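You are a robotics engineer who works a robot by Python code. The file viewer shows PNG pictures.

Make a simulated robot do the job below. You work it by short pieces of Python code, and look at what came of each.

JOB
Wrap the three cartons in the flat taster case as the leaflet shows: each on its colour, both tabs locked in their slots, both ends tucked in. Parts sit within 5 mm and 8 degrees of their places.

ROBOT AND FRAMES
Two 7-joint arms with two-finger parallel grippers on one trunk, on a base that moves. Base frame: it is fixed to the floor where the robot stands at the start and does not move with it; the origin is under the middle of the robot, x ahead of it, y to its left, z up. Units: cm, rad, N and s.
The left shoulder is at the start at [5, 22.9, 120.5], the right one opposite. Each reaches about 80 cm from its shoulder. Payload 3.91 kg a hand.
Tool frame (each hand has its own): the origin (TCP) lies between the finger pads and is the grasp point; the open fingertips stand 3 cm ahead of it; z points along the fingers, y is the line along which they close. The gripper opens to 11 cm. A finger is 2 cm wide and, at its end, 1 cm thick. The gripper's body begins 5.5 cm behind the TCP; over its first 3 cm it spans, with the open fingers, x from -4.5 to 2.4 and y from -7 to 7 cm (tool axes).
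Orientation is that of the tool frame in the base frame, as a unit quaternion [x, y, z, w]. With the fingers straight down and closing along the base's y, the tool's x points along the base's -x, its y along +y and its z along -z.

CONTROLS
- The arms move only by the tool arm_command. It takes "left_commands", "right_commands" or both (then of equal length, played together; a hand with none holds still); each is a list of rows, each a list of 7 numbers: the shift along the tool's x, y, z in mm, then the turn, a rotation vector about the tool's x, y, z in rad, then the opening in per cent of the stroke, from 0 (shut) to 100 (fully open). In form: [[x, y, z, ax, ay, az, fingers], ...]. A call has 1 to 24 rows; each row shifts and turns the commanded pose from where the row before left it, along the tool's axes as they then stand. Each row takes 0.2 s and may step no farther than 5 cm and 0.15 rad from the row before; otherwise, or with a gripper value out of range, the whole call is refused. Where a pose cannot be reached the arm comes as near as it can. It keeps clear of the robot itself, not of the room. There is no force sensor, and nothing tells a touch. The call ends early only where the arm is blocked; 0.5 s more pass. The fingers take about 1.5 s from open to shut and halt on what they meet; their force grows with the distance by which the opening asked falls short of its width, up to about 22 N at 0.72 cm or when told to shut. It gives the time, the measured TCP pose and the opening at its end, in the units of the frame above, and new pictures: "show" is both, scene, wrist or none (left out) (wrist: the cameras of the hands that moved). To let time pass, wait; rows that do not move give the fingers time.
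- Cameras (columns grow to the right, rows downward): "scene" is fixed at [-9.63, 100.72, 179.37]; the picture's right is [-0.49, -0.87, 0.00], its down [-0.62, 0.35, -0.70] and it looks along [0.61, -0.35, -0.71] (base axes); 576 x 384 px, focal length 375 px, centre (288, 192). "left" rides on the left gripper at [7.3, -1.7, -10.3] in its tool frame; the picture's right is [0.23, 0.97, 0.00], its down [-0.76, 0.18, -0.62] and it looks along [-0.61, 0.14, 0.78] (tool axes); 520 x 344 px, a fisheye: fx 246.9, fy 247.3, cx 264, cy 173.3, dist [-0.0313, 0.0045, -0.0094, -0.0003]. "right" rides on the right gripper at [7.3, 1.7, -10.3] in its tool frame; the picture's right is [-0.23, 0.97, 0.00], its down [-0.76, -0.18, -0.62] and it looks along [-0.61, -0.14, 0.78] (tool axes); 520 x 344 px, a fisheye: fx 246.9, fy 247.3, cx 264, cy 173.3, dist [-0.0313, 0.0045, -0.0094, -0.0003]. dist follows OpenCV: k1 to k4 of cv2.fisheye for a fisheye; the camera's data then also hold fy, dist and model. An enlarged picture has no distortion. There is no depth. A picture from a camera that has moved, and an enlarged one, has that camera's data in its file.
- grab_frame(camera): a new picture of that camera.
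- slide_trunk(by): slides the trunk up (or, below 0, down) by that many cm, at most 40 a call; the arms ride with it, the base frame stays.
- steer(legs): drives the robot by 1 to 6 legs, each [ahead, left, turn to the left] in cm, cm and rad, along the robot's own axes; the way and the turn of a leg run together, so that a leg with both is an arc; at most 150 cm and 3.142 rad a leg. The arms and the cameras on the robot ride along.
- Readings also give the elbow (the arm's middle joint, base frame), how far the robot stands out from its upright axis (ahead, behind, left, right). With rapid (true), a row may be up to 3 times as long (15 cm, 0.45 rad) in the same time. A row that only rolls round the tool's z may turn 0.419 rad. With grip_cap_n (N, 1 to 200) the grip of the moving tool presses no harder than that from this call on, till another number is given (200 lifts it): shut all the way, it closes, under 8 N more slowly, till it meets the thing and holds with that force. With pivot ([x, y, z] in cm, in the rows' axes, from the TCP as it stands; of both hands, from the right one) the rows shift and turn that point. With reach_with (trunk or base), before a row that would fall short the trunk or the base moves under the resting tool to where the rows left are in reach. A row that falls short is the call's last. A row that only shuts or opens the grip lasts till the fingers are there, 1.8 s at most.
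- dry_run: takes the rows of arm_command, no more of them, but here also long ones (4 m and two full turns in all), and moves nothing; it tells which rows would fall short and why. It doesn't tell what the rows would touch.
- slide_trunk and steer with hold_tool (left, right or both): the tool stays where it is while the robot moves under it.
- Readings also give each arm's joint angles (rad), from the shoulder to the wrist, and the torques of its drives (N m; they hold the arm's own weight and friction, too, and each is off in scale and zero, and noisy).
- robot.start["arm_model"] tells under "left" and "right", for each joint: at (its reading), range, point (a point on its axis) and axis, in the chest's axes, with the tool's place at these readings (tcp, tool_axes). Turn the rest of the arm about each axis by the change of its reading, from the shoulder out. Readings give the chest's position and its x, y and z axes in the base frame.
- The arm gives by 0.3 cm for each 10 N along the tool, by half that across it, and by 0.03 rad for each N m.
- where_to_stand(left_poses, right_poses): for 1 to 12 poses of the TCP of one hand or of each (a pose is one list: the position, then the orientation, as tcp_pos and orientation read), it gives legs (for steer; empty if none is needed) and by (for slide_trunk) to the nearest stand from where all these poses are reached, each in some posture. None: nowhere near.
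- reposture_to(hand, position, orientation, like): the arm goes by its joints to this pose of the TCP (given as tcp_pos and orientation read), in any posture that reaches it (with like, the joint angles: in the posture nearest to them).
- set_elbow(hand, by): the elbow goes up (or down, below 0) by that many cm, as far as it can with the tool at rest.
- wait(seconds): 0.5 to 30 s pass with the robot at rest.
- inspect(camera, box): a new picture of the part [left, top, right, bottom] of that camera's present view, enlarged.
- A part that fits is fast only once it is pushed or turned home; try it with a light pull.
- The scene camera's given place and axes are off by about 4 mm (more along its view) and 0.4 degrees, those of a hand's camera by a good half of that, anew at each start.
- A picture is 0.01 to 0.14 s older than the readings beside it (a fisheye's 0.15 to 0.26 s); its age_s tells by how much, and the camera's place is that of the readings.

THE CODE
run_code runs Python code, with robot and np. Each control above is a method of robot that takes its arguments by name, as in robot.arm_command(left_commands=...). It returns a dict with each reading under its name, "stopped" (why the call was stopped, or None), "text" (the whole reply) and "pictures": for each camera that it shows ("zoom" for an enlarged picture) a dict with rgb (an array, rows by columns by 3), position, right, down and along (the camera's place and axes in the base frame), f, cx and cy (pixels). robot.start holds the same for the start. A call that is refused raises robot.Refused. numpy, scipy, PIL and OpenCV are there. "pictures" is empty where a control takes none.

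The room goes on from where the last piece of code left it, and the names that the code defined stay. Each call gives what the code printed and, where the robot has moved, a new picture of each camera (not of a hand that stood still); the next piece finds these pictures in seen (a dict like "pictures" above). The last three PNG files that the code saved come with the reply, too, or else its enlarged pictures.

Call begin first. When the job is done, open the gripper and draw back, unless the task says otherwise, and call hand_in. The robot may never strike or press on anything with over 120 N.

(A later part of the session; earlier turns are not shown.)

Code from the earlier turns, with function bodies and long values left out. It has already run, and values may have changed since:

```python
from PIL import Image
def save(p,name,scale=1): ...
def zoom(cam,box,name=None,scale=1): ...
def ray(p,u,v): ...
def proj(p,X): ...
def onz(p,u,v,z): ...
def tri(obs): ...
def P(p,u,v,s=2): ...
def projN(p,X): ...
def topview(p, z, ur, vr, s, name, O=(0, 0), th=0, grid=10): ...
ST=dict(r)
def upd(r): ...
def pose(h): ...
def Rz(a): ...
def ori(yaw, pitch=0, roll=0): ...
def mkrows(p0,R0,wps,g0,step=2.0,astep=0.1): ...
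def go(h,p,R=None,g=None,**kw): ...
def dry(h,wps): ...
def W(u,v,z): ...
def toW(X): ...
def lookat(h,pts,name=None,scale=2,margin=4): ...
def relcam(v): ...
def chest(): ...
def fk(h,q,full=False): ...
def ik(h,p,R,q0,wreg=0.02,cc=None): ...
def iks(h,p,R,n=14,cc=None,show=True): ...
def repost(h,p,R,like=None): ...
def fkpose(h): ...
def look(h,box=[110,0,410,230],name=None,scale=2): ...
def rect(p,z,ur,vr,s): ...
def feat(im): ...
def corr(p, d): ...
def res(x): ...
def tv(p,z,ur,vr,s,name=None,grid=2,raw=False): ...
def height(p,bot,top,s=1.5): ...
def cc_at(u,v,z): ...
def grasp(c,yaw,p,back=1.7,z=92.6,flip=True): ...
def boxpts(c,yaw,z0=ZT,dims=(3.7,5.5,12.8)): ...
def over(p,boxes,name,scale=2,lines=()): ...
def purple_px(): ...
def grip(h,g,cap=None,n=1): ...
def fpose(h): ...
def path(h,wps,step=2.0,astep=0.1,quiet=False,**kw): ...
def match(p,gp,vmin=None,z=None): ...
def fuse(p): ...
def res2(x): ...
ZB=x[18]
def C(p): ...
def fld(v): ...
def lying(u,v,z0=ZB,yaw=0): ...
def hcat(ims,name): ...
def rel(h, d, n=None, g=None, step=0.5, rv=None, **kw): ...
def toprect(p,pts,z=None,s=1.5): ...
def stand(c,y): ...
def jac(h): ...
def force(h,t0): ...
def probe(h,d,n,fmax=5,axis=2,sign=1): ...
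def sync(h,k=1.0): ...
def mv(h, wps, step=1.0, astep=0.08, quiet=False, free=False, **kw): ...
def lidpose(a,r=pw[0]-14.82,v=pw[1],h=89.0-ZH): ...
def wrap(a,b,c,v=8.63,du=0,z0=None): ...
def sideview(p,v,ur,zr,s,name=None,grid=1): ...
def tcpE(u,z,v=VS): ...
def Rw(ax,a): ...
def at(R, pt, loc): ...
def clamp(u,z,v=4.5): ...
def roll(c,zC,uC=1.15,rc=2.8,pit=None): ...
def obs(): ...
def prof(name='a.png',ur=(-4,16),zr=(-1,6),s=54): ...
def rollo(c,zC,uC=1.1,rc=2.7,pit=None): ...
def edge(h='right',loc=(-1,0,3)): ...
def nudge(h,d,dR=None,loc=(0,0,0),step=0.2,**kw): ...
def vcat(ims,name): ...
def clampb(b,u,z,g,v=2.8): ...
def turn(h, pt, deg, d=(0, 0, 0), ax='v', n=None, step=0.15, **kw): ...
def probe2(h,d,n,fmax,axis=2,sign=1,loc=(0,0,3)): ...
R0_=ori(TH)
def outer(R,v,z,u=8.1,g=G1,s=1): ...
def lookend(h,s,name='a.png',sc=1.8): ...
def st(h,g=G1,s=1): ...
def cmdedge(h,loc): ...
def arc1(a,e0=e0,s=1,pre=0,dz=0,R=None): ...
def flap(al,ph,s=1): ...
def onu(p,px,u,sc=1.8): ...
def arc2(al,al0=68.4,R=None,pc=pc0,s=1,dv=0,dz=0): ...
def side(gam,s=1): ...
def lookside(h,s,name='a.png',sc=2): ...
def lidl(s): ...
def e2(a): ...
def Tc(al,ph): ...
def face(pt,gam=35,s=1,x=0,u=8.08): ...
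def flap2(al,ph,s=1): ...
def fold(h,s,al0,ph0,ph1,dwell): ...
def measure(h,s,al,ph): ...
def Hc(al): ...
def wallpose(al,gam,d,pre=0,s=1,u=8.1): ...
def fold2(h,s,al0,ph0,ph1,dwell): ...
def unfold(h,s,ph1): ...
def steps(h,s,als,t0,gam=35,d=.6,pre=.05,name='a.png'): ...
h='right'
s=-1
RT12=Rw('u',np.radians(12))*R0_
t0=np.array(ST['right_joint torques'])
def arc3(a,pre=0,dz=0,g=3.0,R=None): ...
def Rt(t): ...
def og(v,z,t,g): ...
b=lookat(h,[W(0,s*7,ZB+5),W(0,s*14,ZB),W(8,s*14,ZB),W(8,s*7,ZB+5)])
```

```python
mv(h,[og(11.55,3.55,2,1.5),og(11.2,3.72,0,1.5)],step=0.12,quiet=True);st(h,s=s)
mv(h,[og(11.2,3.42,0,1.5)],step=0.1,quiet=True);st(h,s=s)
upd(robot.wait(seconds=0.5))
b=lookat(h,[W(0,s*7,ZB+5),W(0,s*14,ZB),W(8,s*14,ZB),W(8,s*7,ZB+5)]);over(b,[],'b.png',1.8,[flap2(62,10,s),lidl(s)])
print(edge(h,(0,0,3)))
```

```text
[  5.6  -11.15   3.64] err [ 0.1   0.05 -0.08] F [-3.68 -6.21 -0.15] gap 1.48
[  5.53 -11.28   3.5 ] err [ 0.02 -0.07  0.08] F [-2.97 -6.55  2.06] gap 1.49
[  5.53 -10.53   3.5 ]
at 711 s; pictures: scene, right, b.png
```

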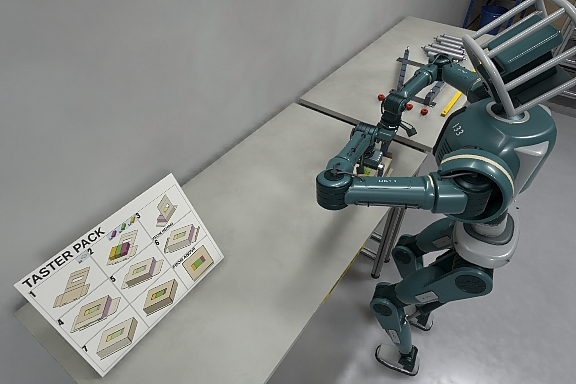

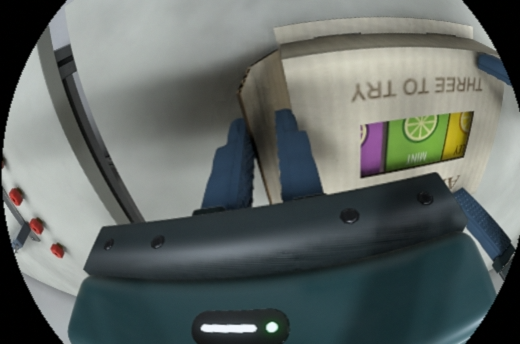

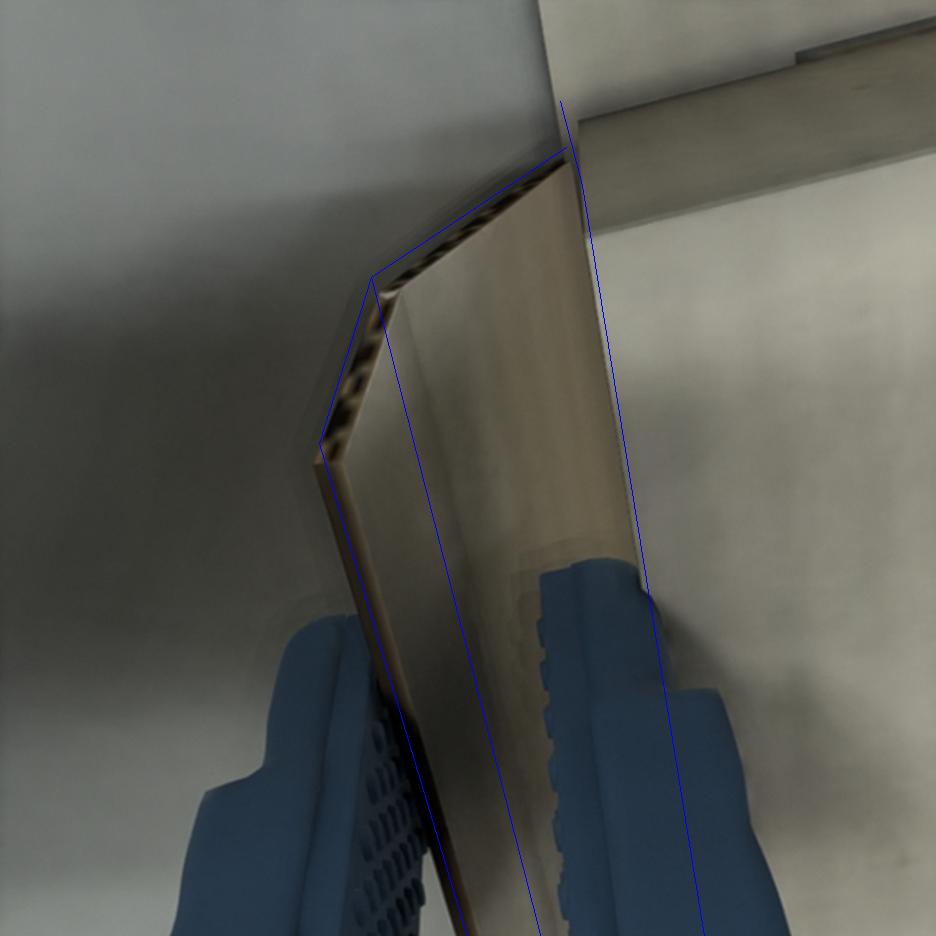

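```python
grip(h,0,200)
st(h,s=s);print(edge(h,(0,0,3)))
upd(robot.wait(seconds=0.5))
b=lookat(h,[W(0,s*7,ZB+5),W(0,s*14,ZB),W(8,s*14,ZB),W(8,s*7,ZB+5)]);over(b,[],'b.png',1.8,[flap2(66,10,s),lidl(s)])
```

```text
right gap 0.19 None
[  5.57 -10.49   3.45] err [0.07 0.04 0.03] F [-2.07 -0.68  0.61] gap 0.19
[  5.57 -10.4    3.45]
at 712 s; pictures: scene, right, b.png
```

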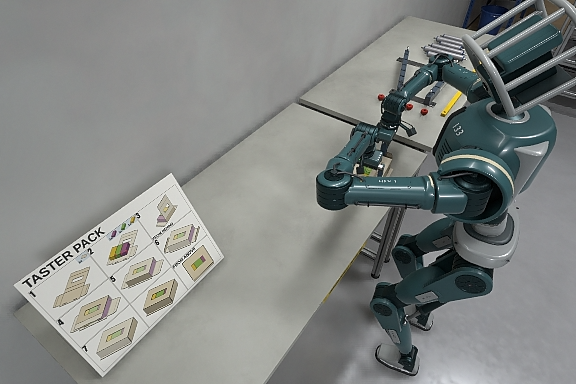

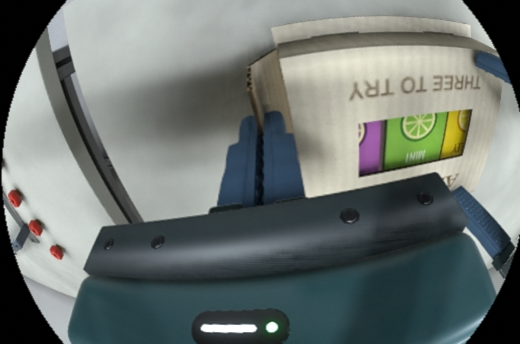

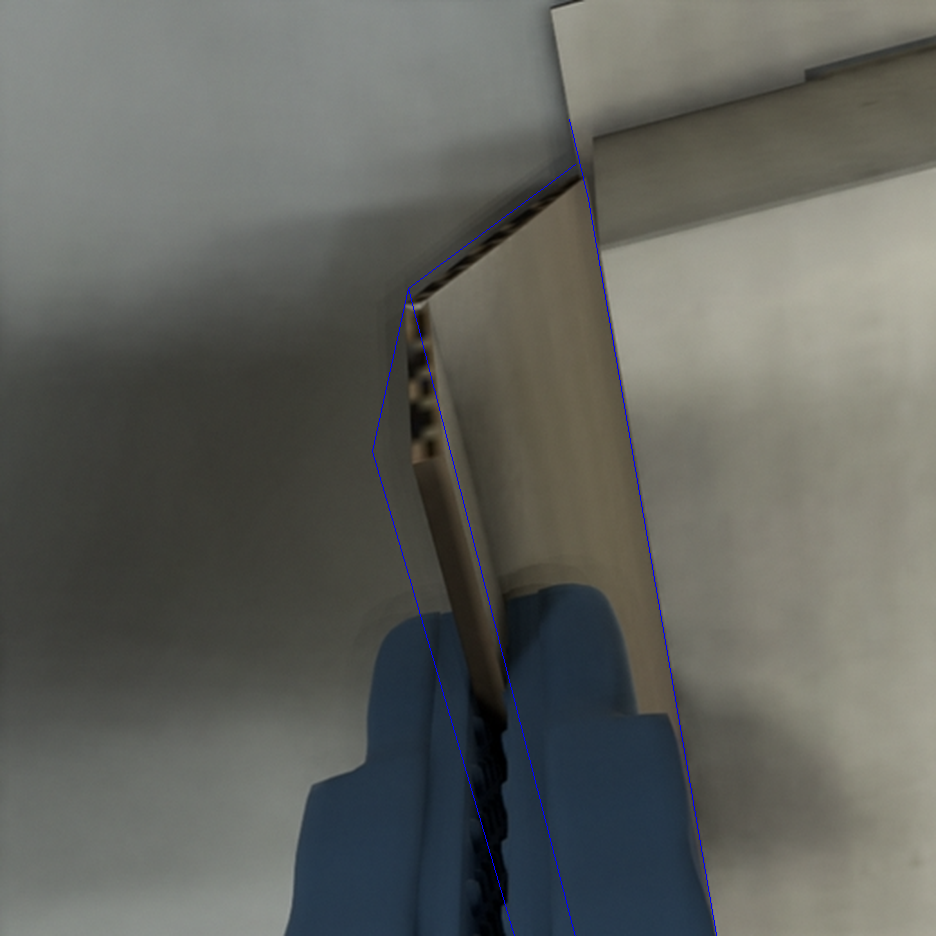

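```python
pcr=np.array([5.5,-10.45,3.42])
for al,dz in ((58,0),(50,0.02),(42,0.05),(34,0.08),(26,0.12),(18,0.17),(12,0.22)):
    mv(h,[arc2(al,65,R0_,pcr,s,-0.05*(65-al)/53,dz)],step=0.15,quiet=True);print(al,end=' ');st(h,s=s)
    F=force(h,t0)
    if np.linalg.norm(F)>18: break
upd(robot.wait(seconds=0.5))
b=lookat(h,[W(0,s*7,ZB+5),W(0,s*15,ZB),W(8,s*15,ZB),W(8,s*7,ZB+5)]);over(b,[],'b.png',1.8,[flap2(14,76,s),lidl(s)])
```

```text
58 [  5.57 -10.95   3.31] err [0.07 0.03 0.13] F [-1.46 -0.09  0.79] gap 0.2
50 [  5.6  -11.37   2.92] err [0.09 0.07 0.06] F [-0.74  0.04  1.12] gap 0.2
42 [  5.55 -11.74   2.58] err [0.06 0.1  0.09] F [-2.45  2.74  1.41] gap 0.2
34 [  5.6  -12.11   2.19] err [0.1  0.09 0.13] F [-4.04 -1.07  2.83] gap 0.21
26 [  5.59 -12.36   1.68] err [0.09 0.11 0.08] F [-1.9   0.1   3.94] gap 0.18
18 [  5.6  -12.64   1.24] err [0.09 0.04 0.13] F [-1.65  1.08  2.75] gap 0.18
12 [  5.56 -12.73   0.83] err [0.06 0.06 0.09] F [-1.62 -1.78  3.09] gap 0.18
at 720 s; pictures: scene, right, b.png
```

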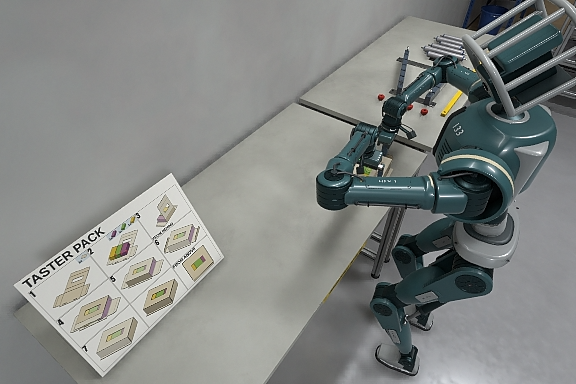

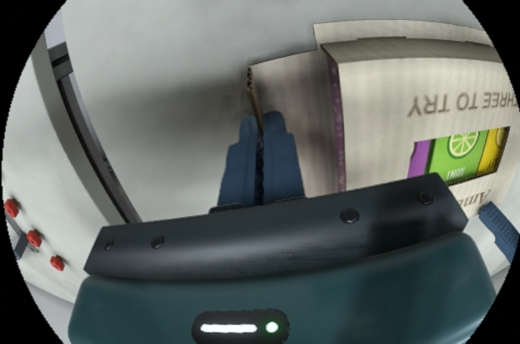

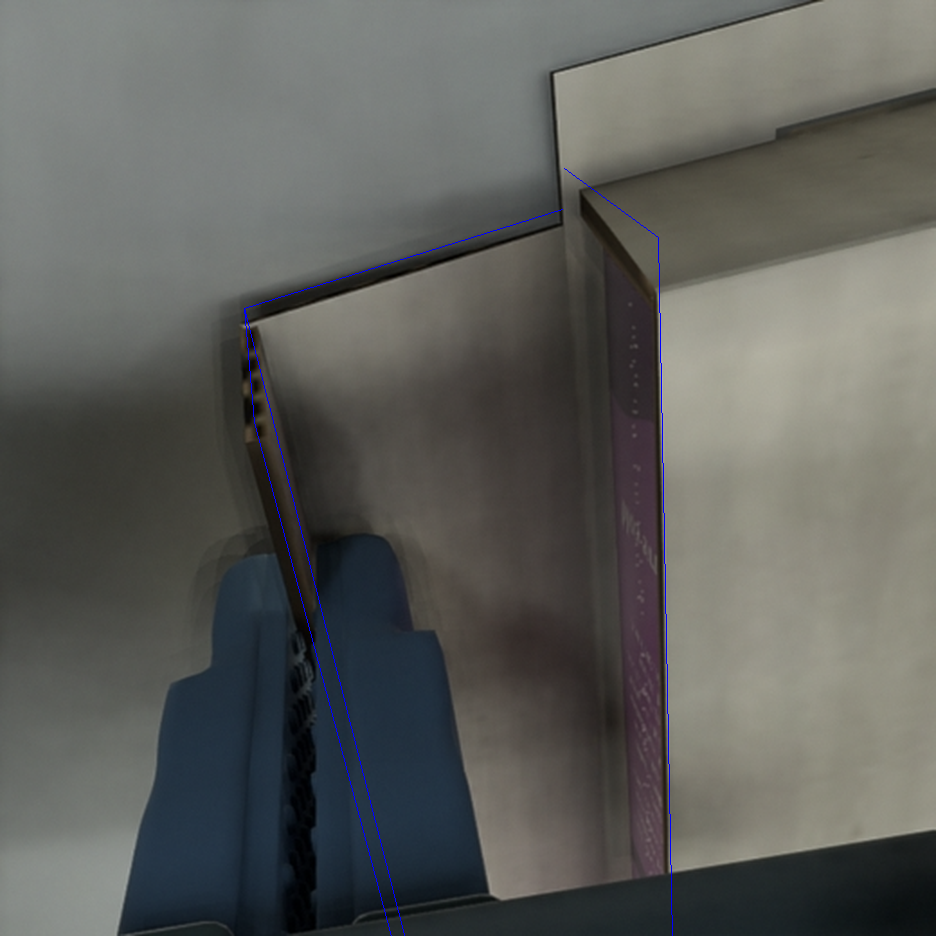

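```python
for al,dz in ((7,0.25),(3.5,0.27)):
    mv(h,[arc2(al,65,R0_,pcr,s,-0.07,dz)],step=0.12,quiet=True);print(al,end=' ');st(h,s=s)
    if np.linalg.norm(force(h,t0))>14: break
upd(robot.wait(seconds=6));st(h,s=s)
nudge(h,(0,0,0.35),step=0.15,quiet=True)
grip(h,2.4/0.11)
nudge(h,(0,0,3.5),step=0.5,free=True)
mv(h,[(W(6,s*13,96),R0_)],step=1.0,free=True)
grip(h,55)
mv(h,[(W(8.08,s*19,96),side(15,s)),face((15,5),s=s)],step=1.5,astep=0.14,free=True)
upd(robot.wait(seconds=0.6))
a=lookside(h,s,None);over(a,[],'b.png',2,[flap2(17,70,s),lidl(s)])
```

```text
7 [  5.55 -12.84   0.42] err [ 0.05 -0.02  0.01] F [-1.34  1.3   2.95] gap 0.18
3.5 [  5.55 -12.83   0.28] err [0.05 0.02 0.1 ] F [-0.93 -0.85  3.98] gap 0.18
[  5.57 -12.84   0.26] err [0.06 0.01 0.08] F [-0.29 -0.49  1.86] gap 0.18
right gap 2.39 None
right at [  5.46 -12.76  93.29] err [-0.04  0.01 -0.12] rot [-1. -2.  0.] gap 2.39
right at [  6.08 -12.91  96.12] err [0.08 0.09 0.12] rot [ 1. -3.  0.] gap 2.39
right gap 6.1 None
right at [  8.08 -16.69  93.72] err [ 0.    0.03 -0.11] rot [ 1.  5. -3.] gap 6.1
at 738 s; pictures: scene, right, b.png
```

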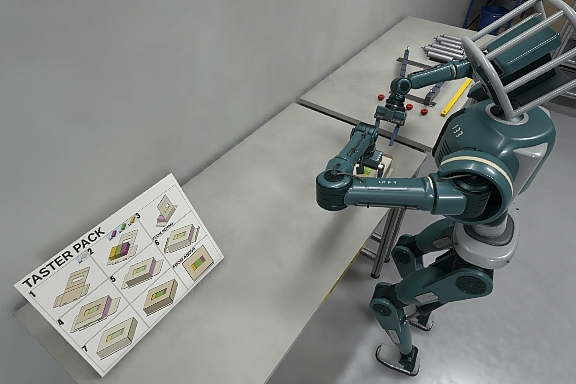

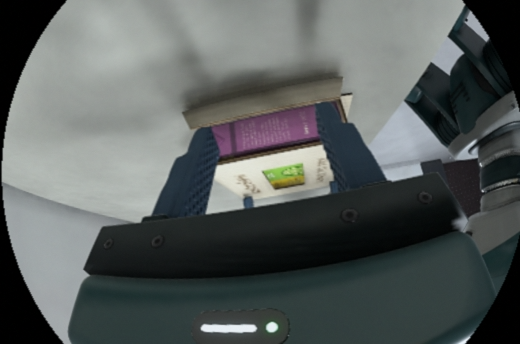

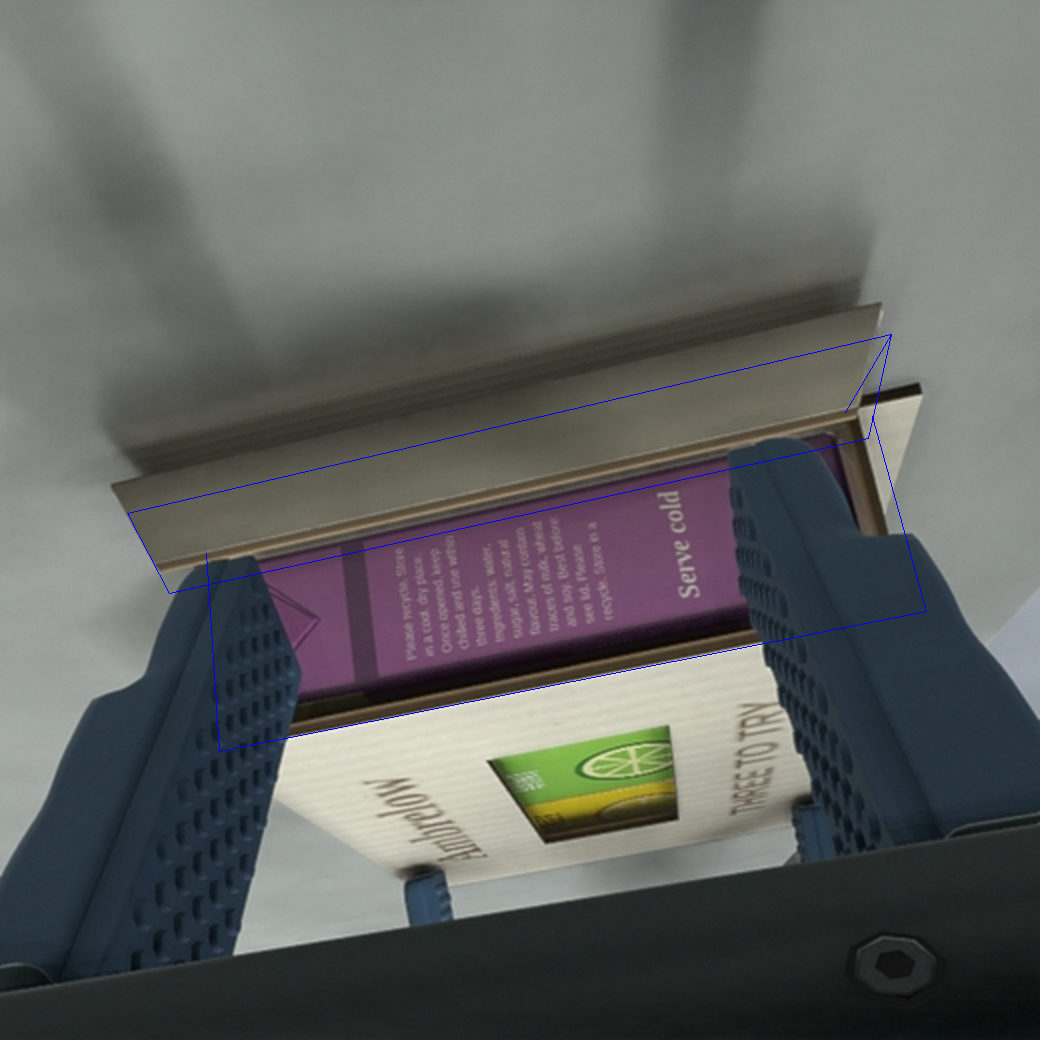

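```python
a,b=measure(h,s,10,70)
```

```text
right at [  6.15 -12.89  96.12] err [0.15 0.11 0.12] rot [ 2. -0. -4.] gap 6.1
at 743 s; pictures: scene, right, b.png, c.png
```

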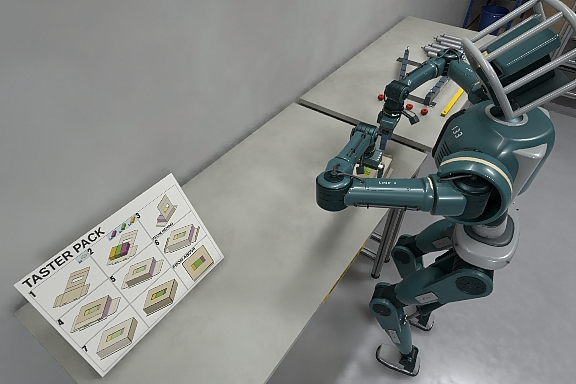

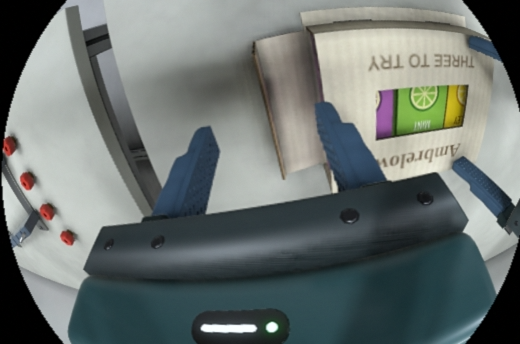

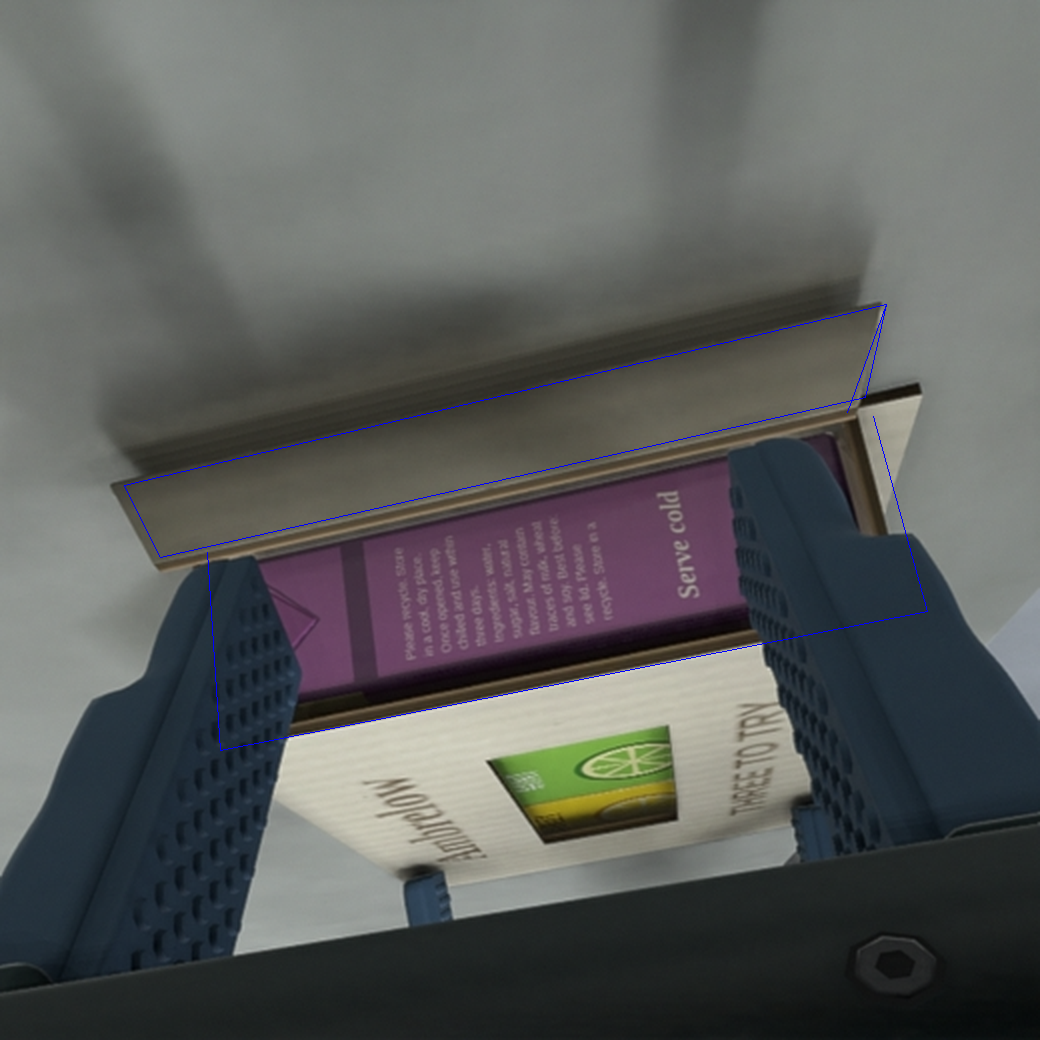

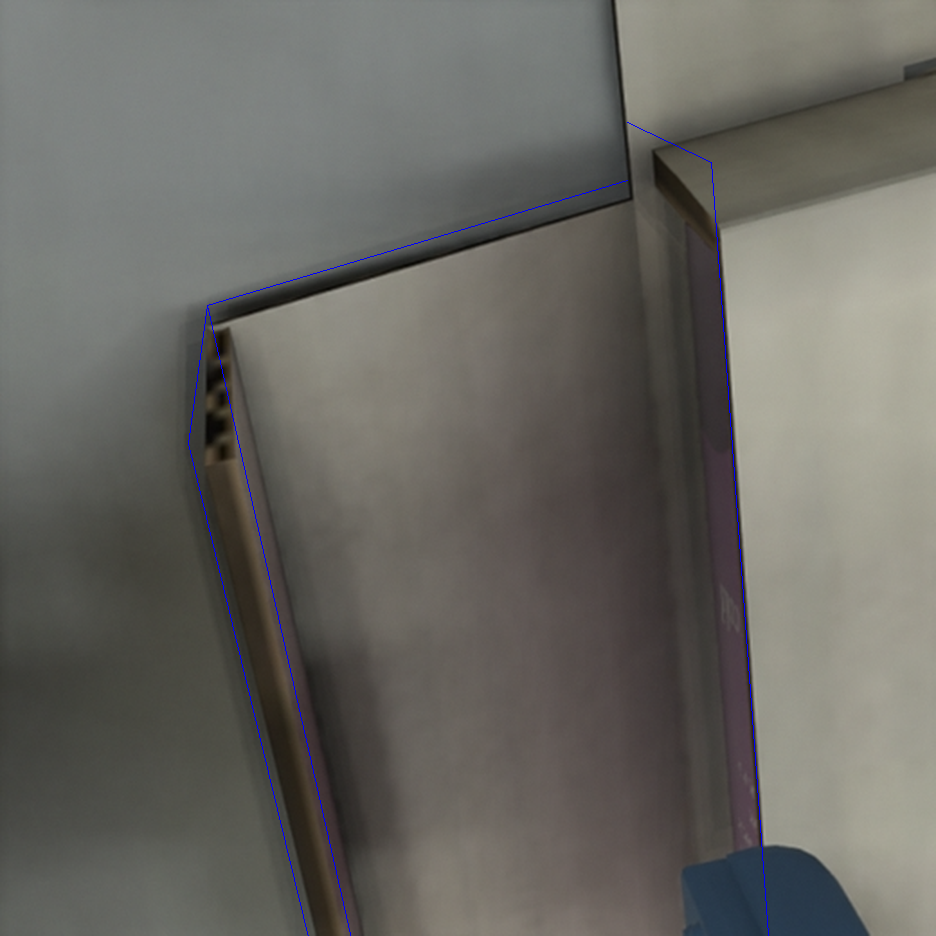

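```python
t0=fold2('right',-1,10,71,130,4)
a=lookside(h,s,None);over(a,[],'b.png',2,[flap2(4,130,s),lidl(s)])
```

```text
right at [  7.92 -15.11  91.56] err [-0.16  0.08 -0.1 ] rot [-0. -4.  9.] gap 6.1
[-1.28 -6.17  2.21] [  8.22 -11.8    1.32] [11.68  1.24] 125.5
[-1.17 -5.36  1.98] [  8.23 -11.74   1.31] 127.0
[-0.76 -4.51  1.25] [  8.14 -11.73   1.22] 130.0
at 756 s; pictures: scene, right, b.png
```

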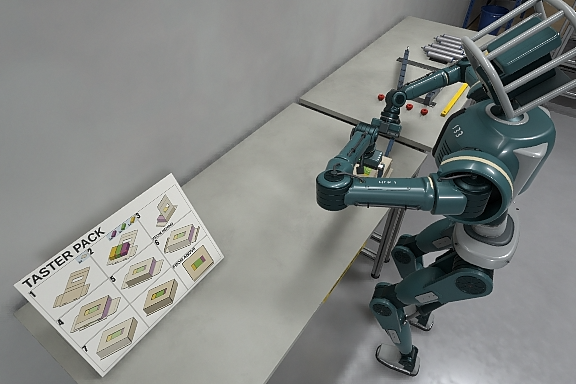

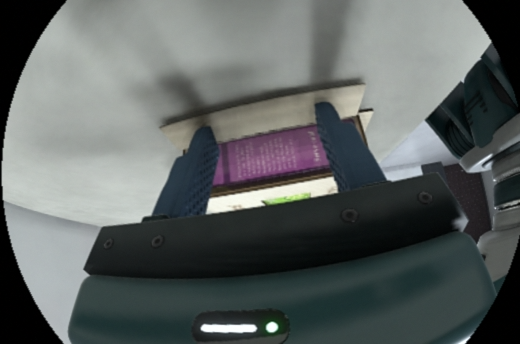

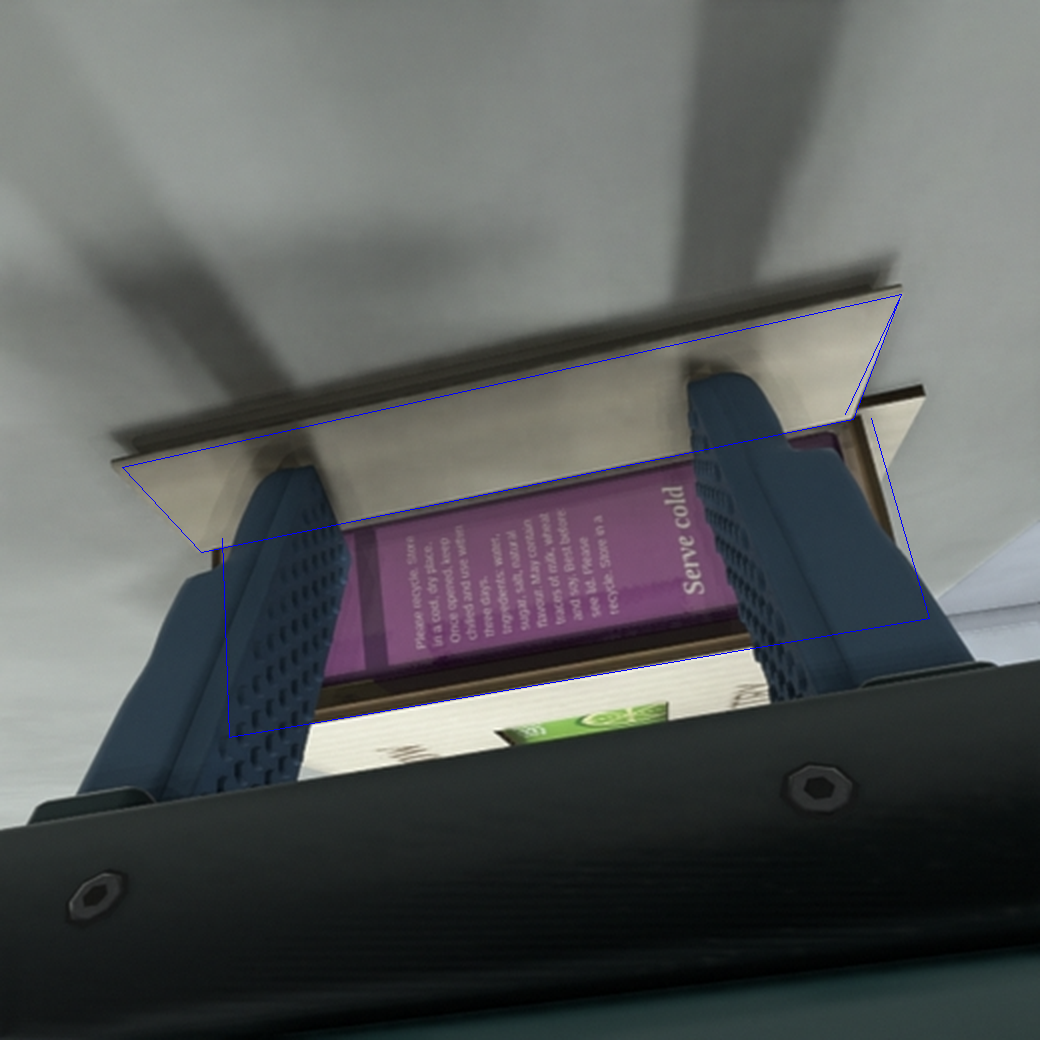

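```python
upd(robot.wait(seconds=5));print(force(h,t0),edge(h,(0,0,3)))
unfold(h,s,130)
a,b=measure(h,s,7,106)
```

```text
[ 0.   -3.71  0.6 ] [  8.17 -11.7    1.2 ]
right at [  8.21 -16.81  93.74] err [ 0.13 -0.09 -0.1 ] rot [1. 1. 3.] gap 6.09
right at [  5.99 -12.98  96.07] err [-0.01  0.02  0.07] rot [ 1.  5. -6.] gap 6.09
at 770 s; pictures: scene, right, b.png, c.png
```

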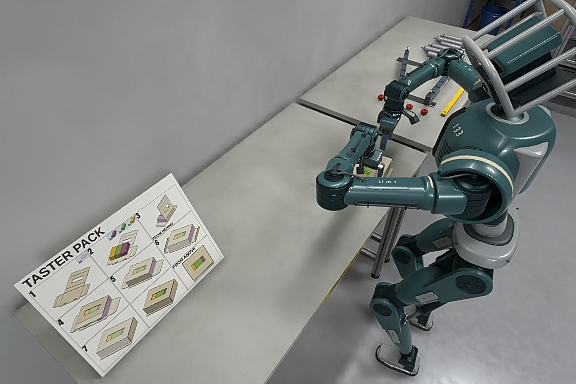

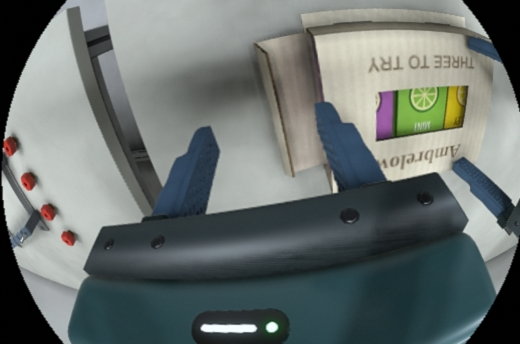

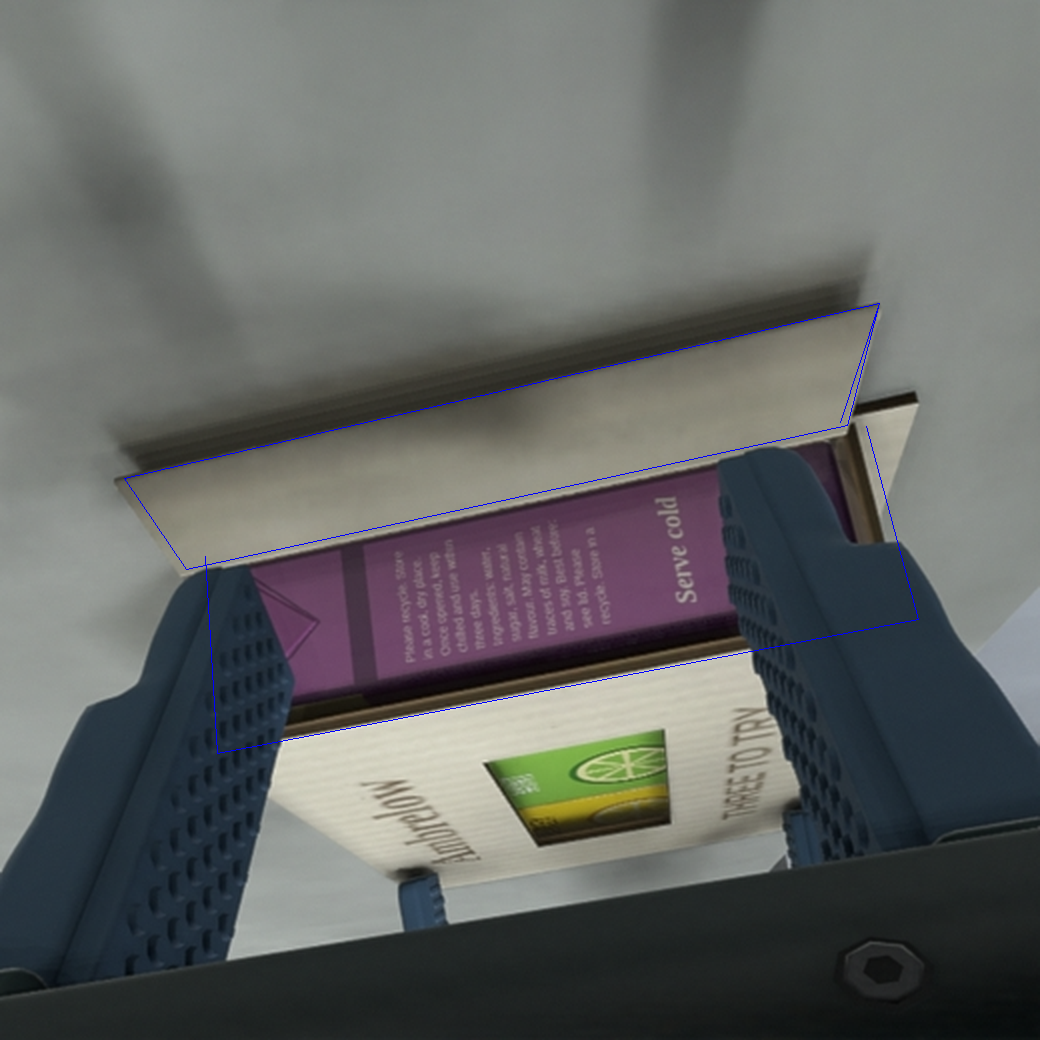

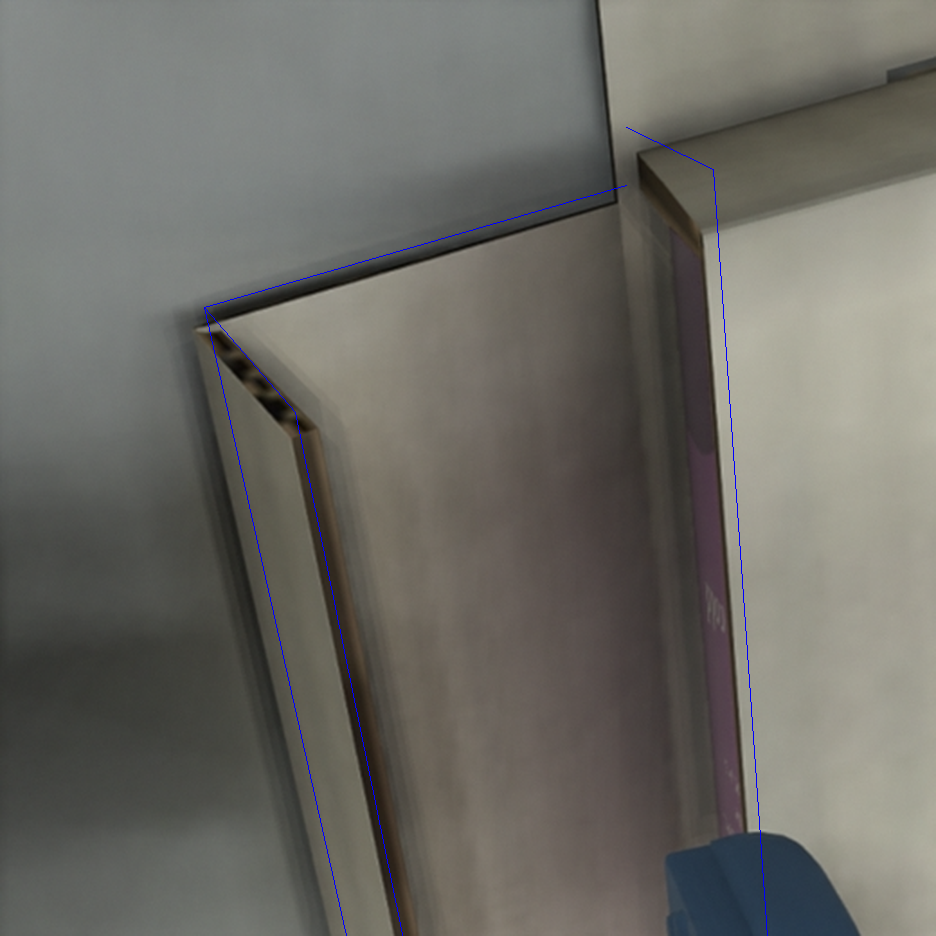

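```python
mv(h,[(W(8.08,s*19,96),side(15,s)),face((14.2,2.5),3,s,x=-1),face((13.6,0.3),3,s,x=-1)],step=1.2,astep=0.14,free=True)
mv(h,[face((13.4,-0.12),3,s,x=-1)],step=0.2)
tr0=np.array(ST['right_joint torques'])
seq=[(6,3,0.28,0.35),(10,3,.3,.38),(15,4,.3,.35),(20,6,.35,.3),(26,9,.4,.25),(32,14,.5,.15),(38,20,.6,.1)]
for q in seq:
    mv(h,[wallpose(*q,s)],step=0.2,astep=0.04,quiet=True);print(q[0],edge(h,(-1,0,3)),force(h,tr0))
upd(robot.wait(seconds=0.5))
a=lookside(h,s,None);over(a,[],'b.png',2,[flap2(38,107,s),lidl(s)])
```

```text
right at [  8.11 -15.13  89.49] err [ 0.03 -0.37 -0.13] rot [-1. -2. -0.] gap 6.09
right at [  8.05 -14.46  89.23] err [-0.03  0.09  0.03] rot [-2. -0.  1.] gap 6.09
6 [  8.06 -12.76   0.  ] [-1.88 -9.23  0.89]
10 [  8.08 -12.63   0.14] [ -3.71 -10.24   0.17]
15 [  8.06 -12.45   0.59] [-1.   -8.02 -0.02]
20 [  8.08 -12.24   1.05] [-1.48 -6.    2.46]
26 [  8.11 -12.13   1.33] [-0.9  -3.65  0.8 ]
32 [  8.08 -11.85   1.63] [-0.13 -1.22 -0.48]
38 [  8.17 -11.52   1.89] [ 0.84 -1.25 -0.67]
at 782 s; pictures: scene, right, b.png
```

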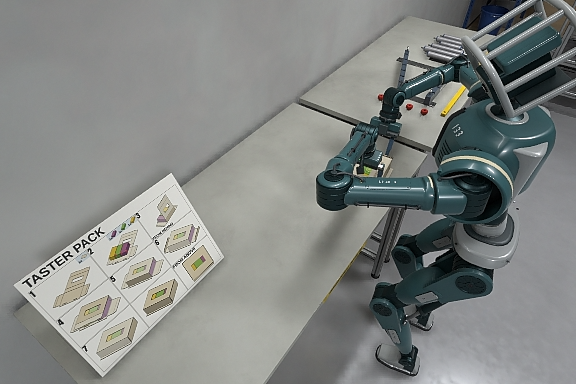

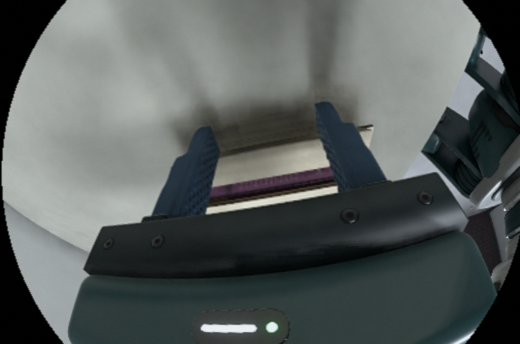

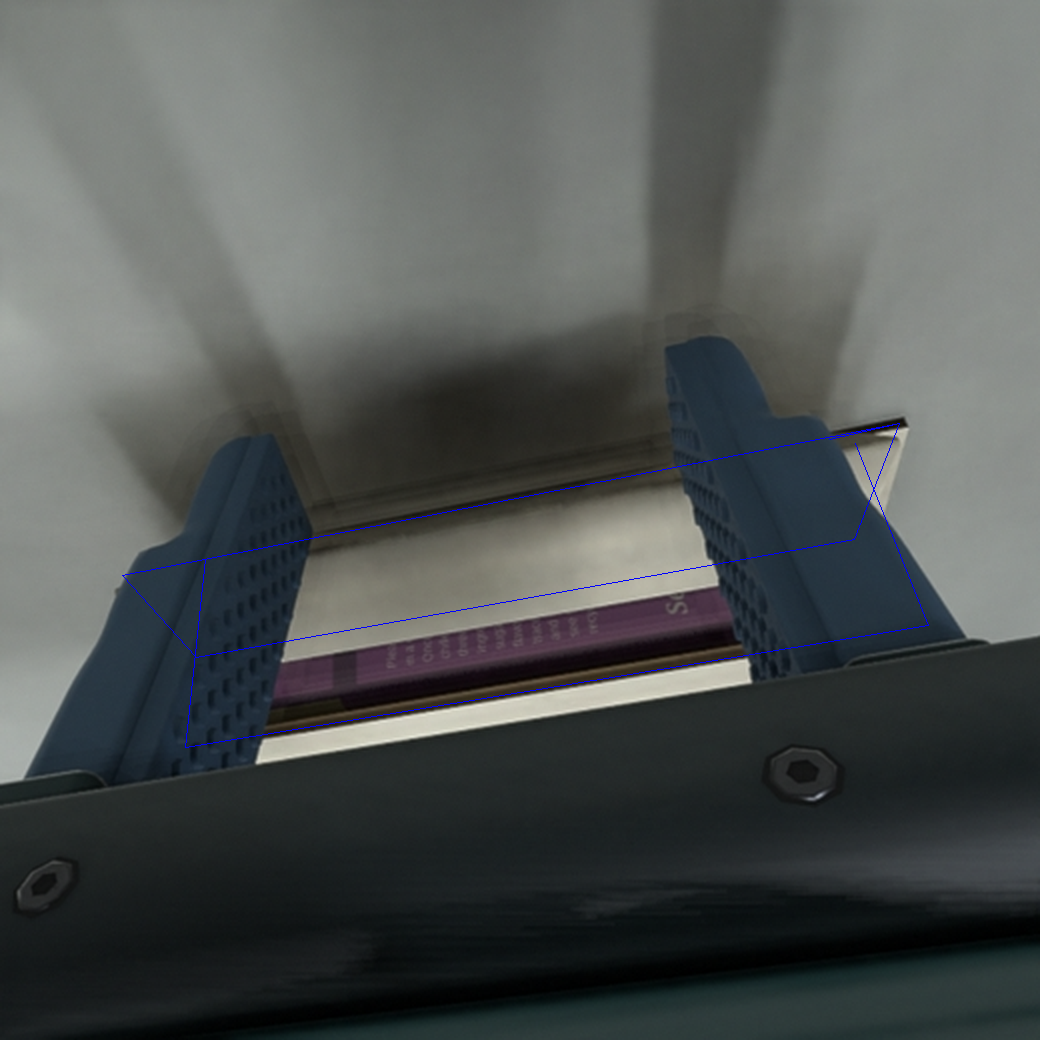

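```python
seq=[(44,26,.6,.05),(50,31,.6,.0),(54,35,.6,.0)]
mv(h,[wallpose(*q,s) for q in seq],step=0.2,astep=0.04)
tr0=np.array(ST['right_joint torques'])
steps(h,s,(58,62,66),tr0,pre=0.0)
```

```text
right at [  8.03 -13.24  90.93] err [-0.07  0.17  0.04] rot [ 1. -2. -3.] gap 6.11
58 [  8.05 -10.55   2.73] [-1.6  -2.12  1.72] err [-0.06  0.09 -0.01]
62 [  8.01 -10.36   2.94] [-1.43 -1.5   1.77] err [-0.1   0.07  0.07]
66 [  8.02 -10.18   2.98] [-1.9  -2.82  2.53] err [-0.09  0.03 -0.01]
at 787 s; pictures: scene, right, a.png
```

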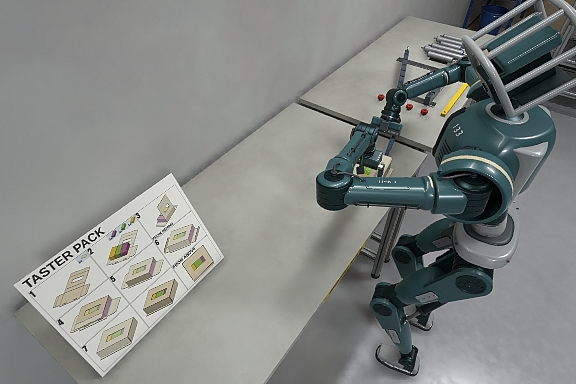

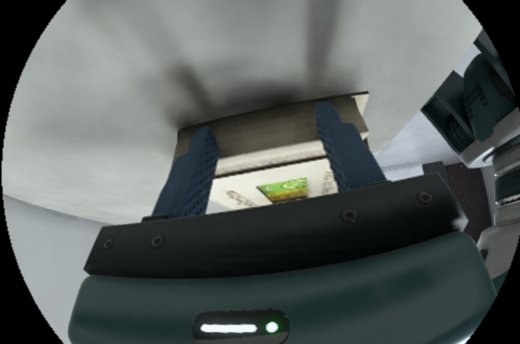

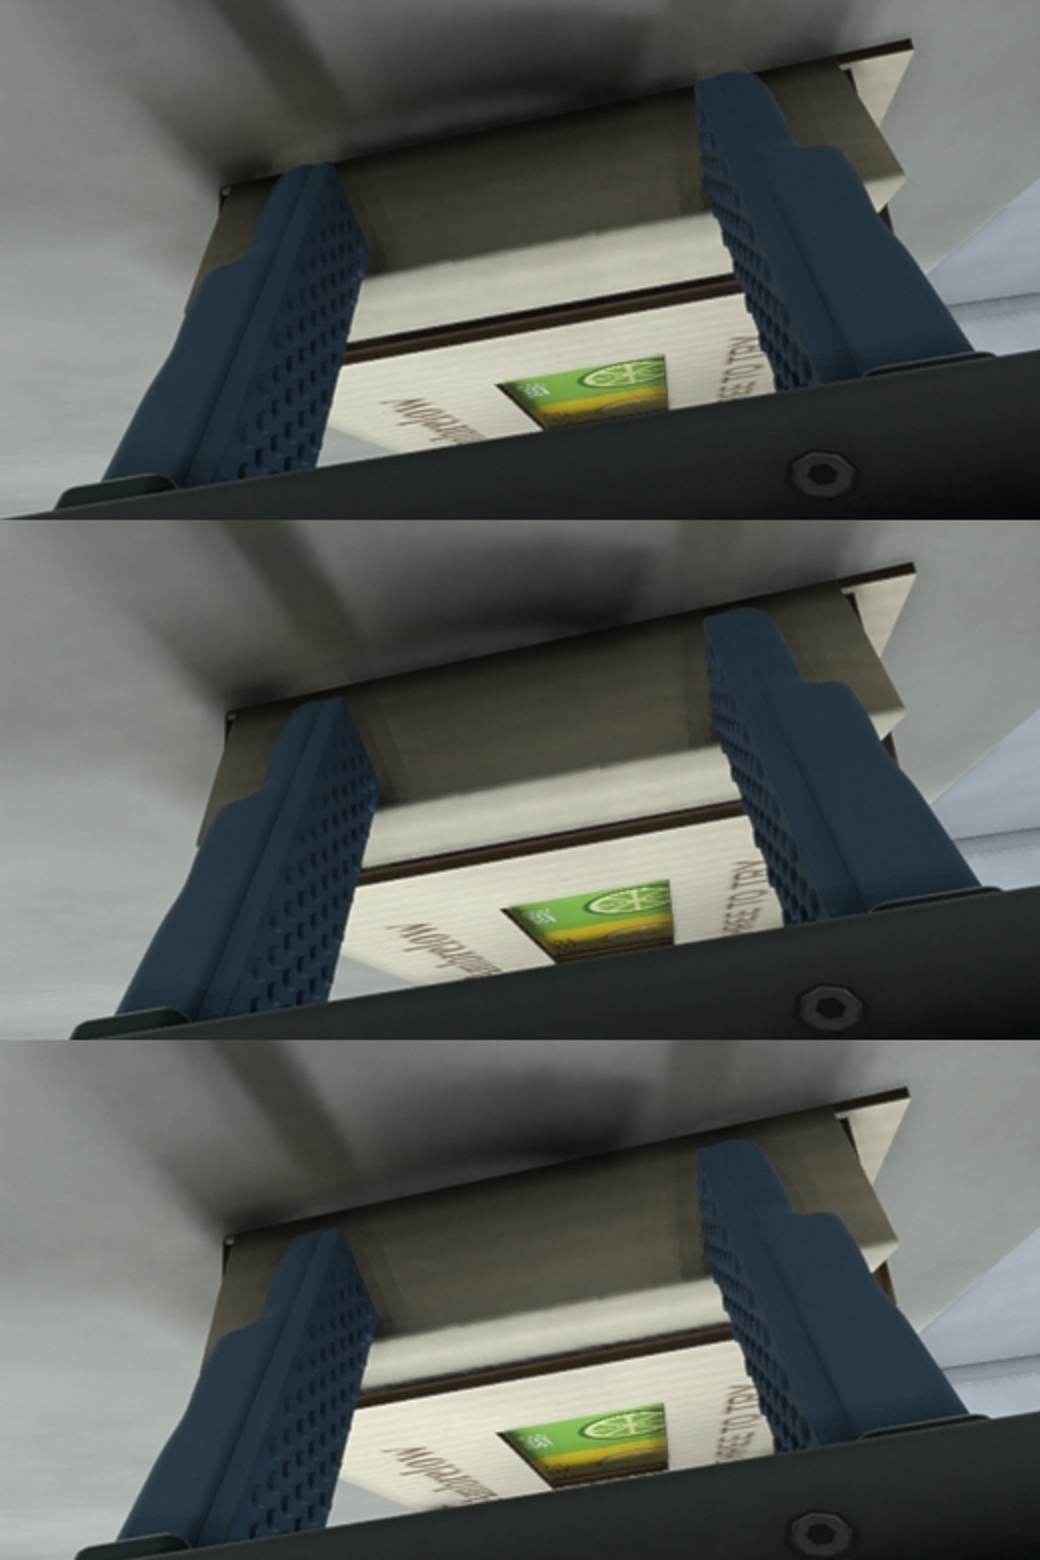

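```python
wpts=[W(5.5,-5,ZB+4.2),W(10.5,-5,ZB+4.2),W(5.5,5,ZB+4.2),W(10.5,5,ZB+4.2)]
w0=lookat('left',wpts)
steps(h,s,(70,73,76),tr0,pre=0.0)
w1=lookat('left',wpts)
Image.fromarray(np.hstack([w0['rgb'],w1['rgb']])).save('c.png')
```

```text
70 [ 7.97 -9.87  3.21] [-1.91 -2.37  3.21] err [-0.14  0.11  0.12]
73 [ 8.09 -9.84  3.21] [-1.74 -3.49  1.63] err [-0.02 -0.02  0.06]
76 [ 8.03 -9.52  3.23] [-1.95 -4.53  2.17] err [-0.08  0.11  0.03]
at 791 s; pictures: scene, right, a.png, c.png
```

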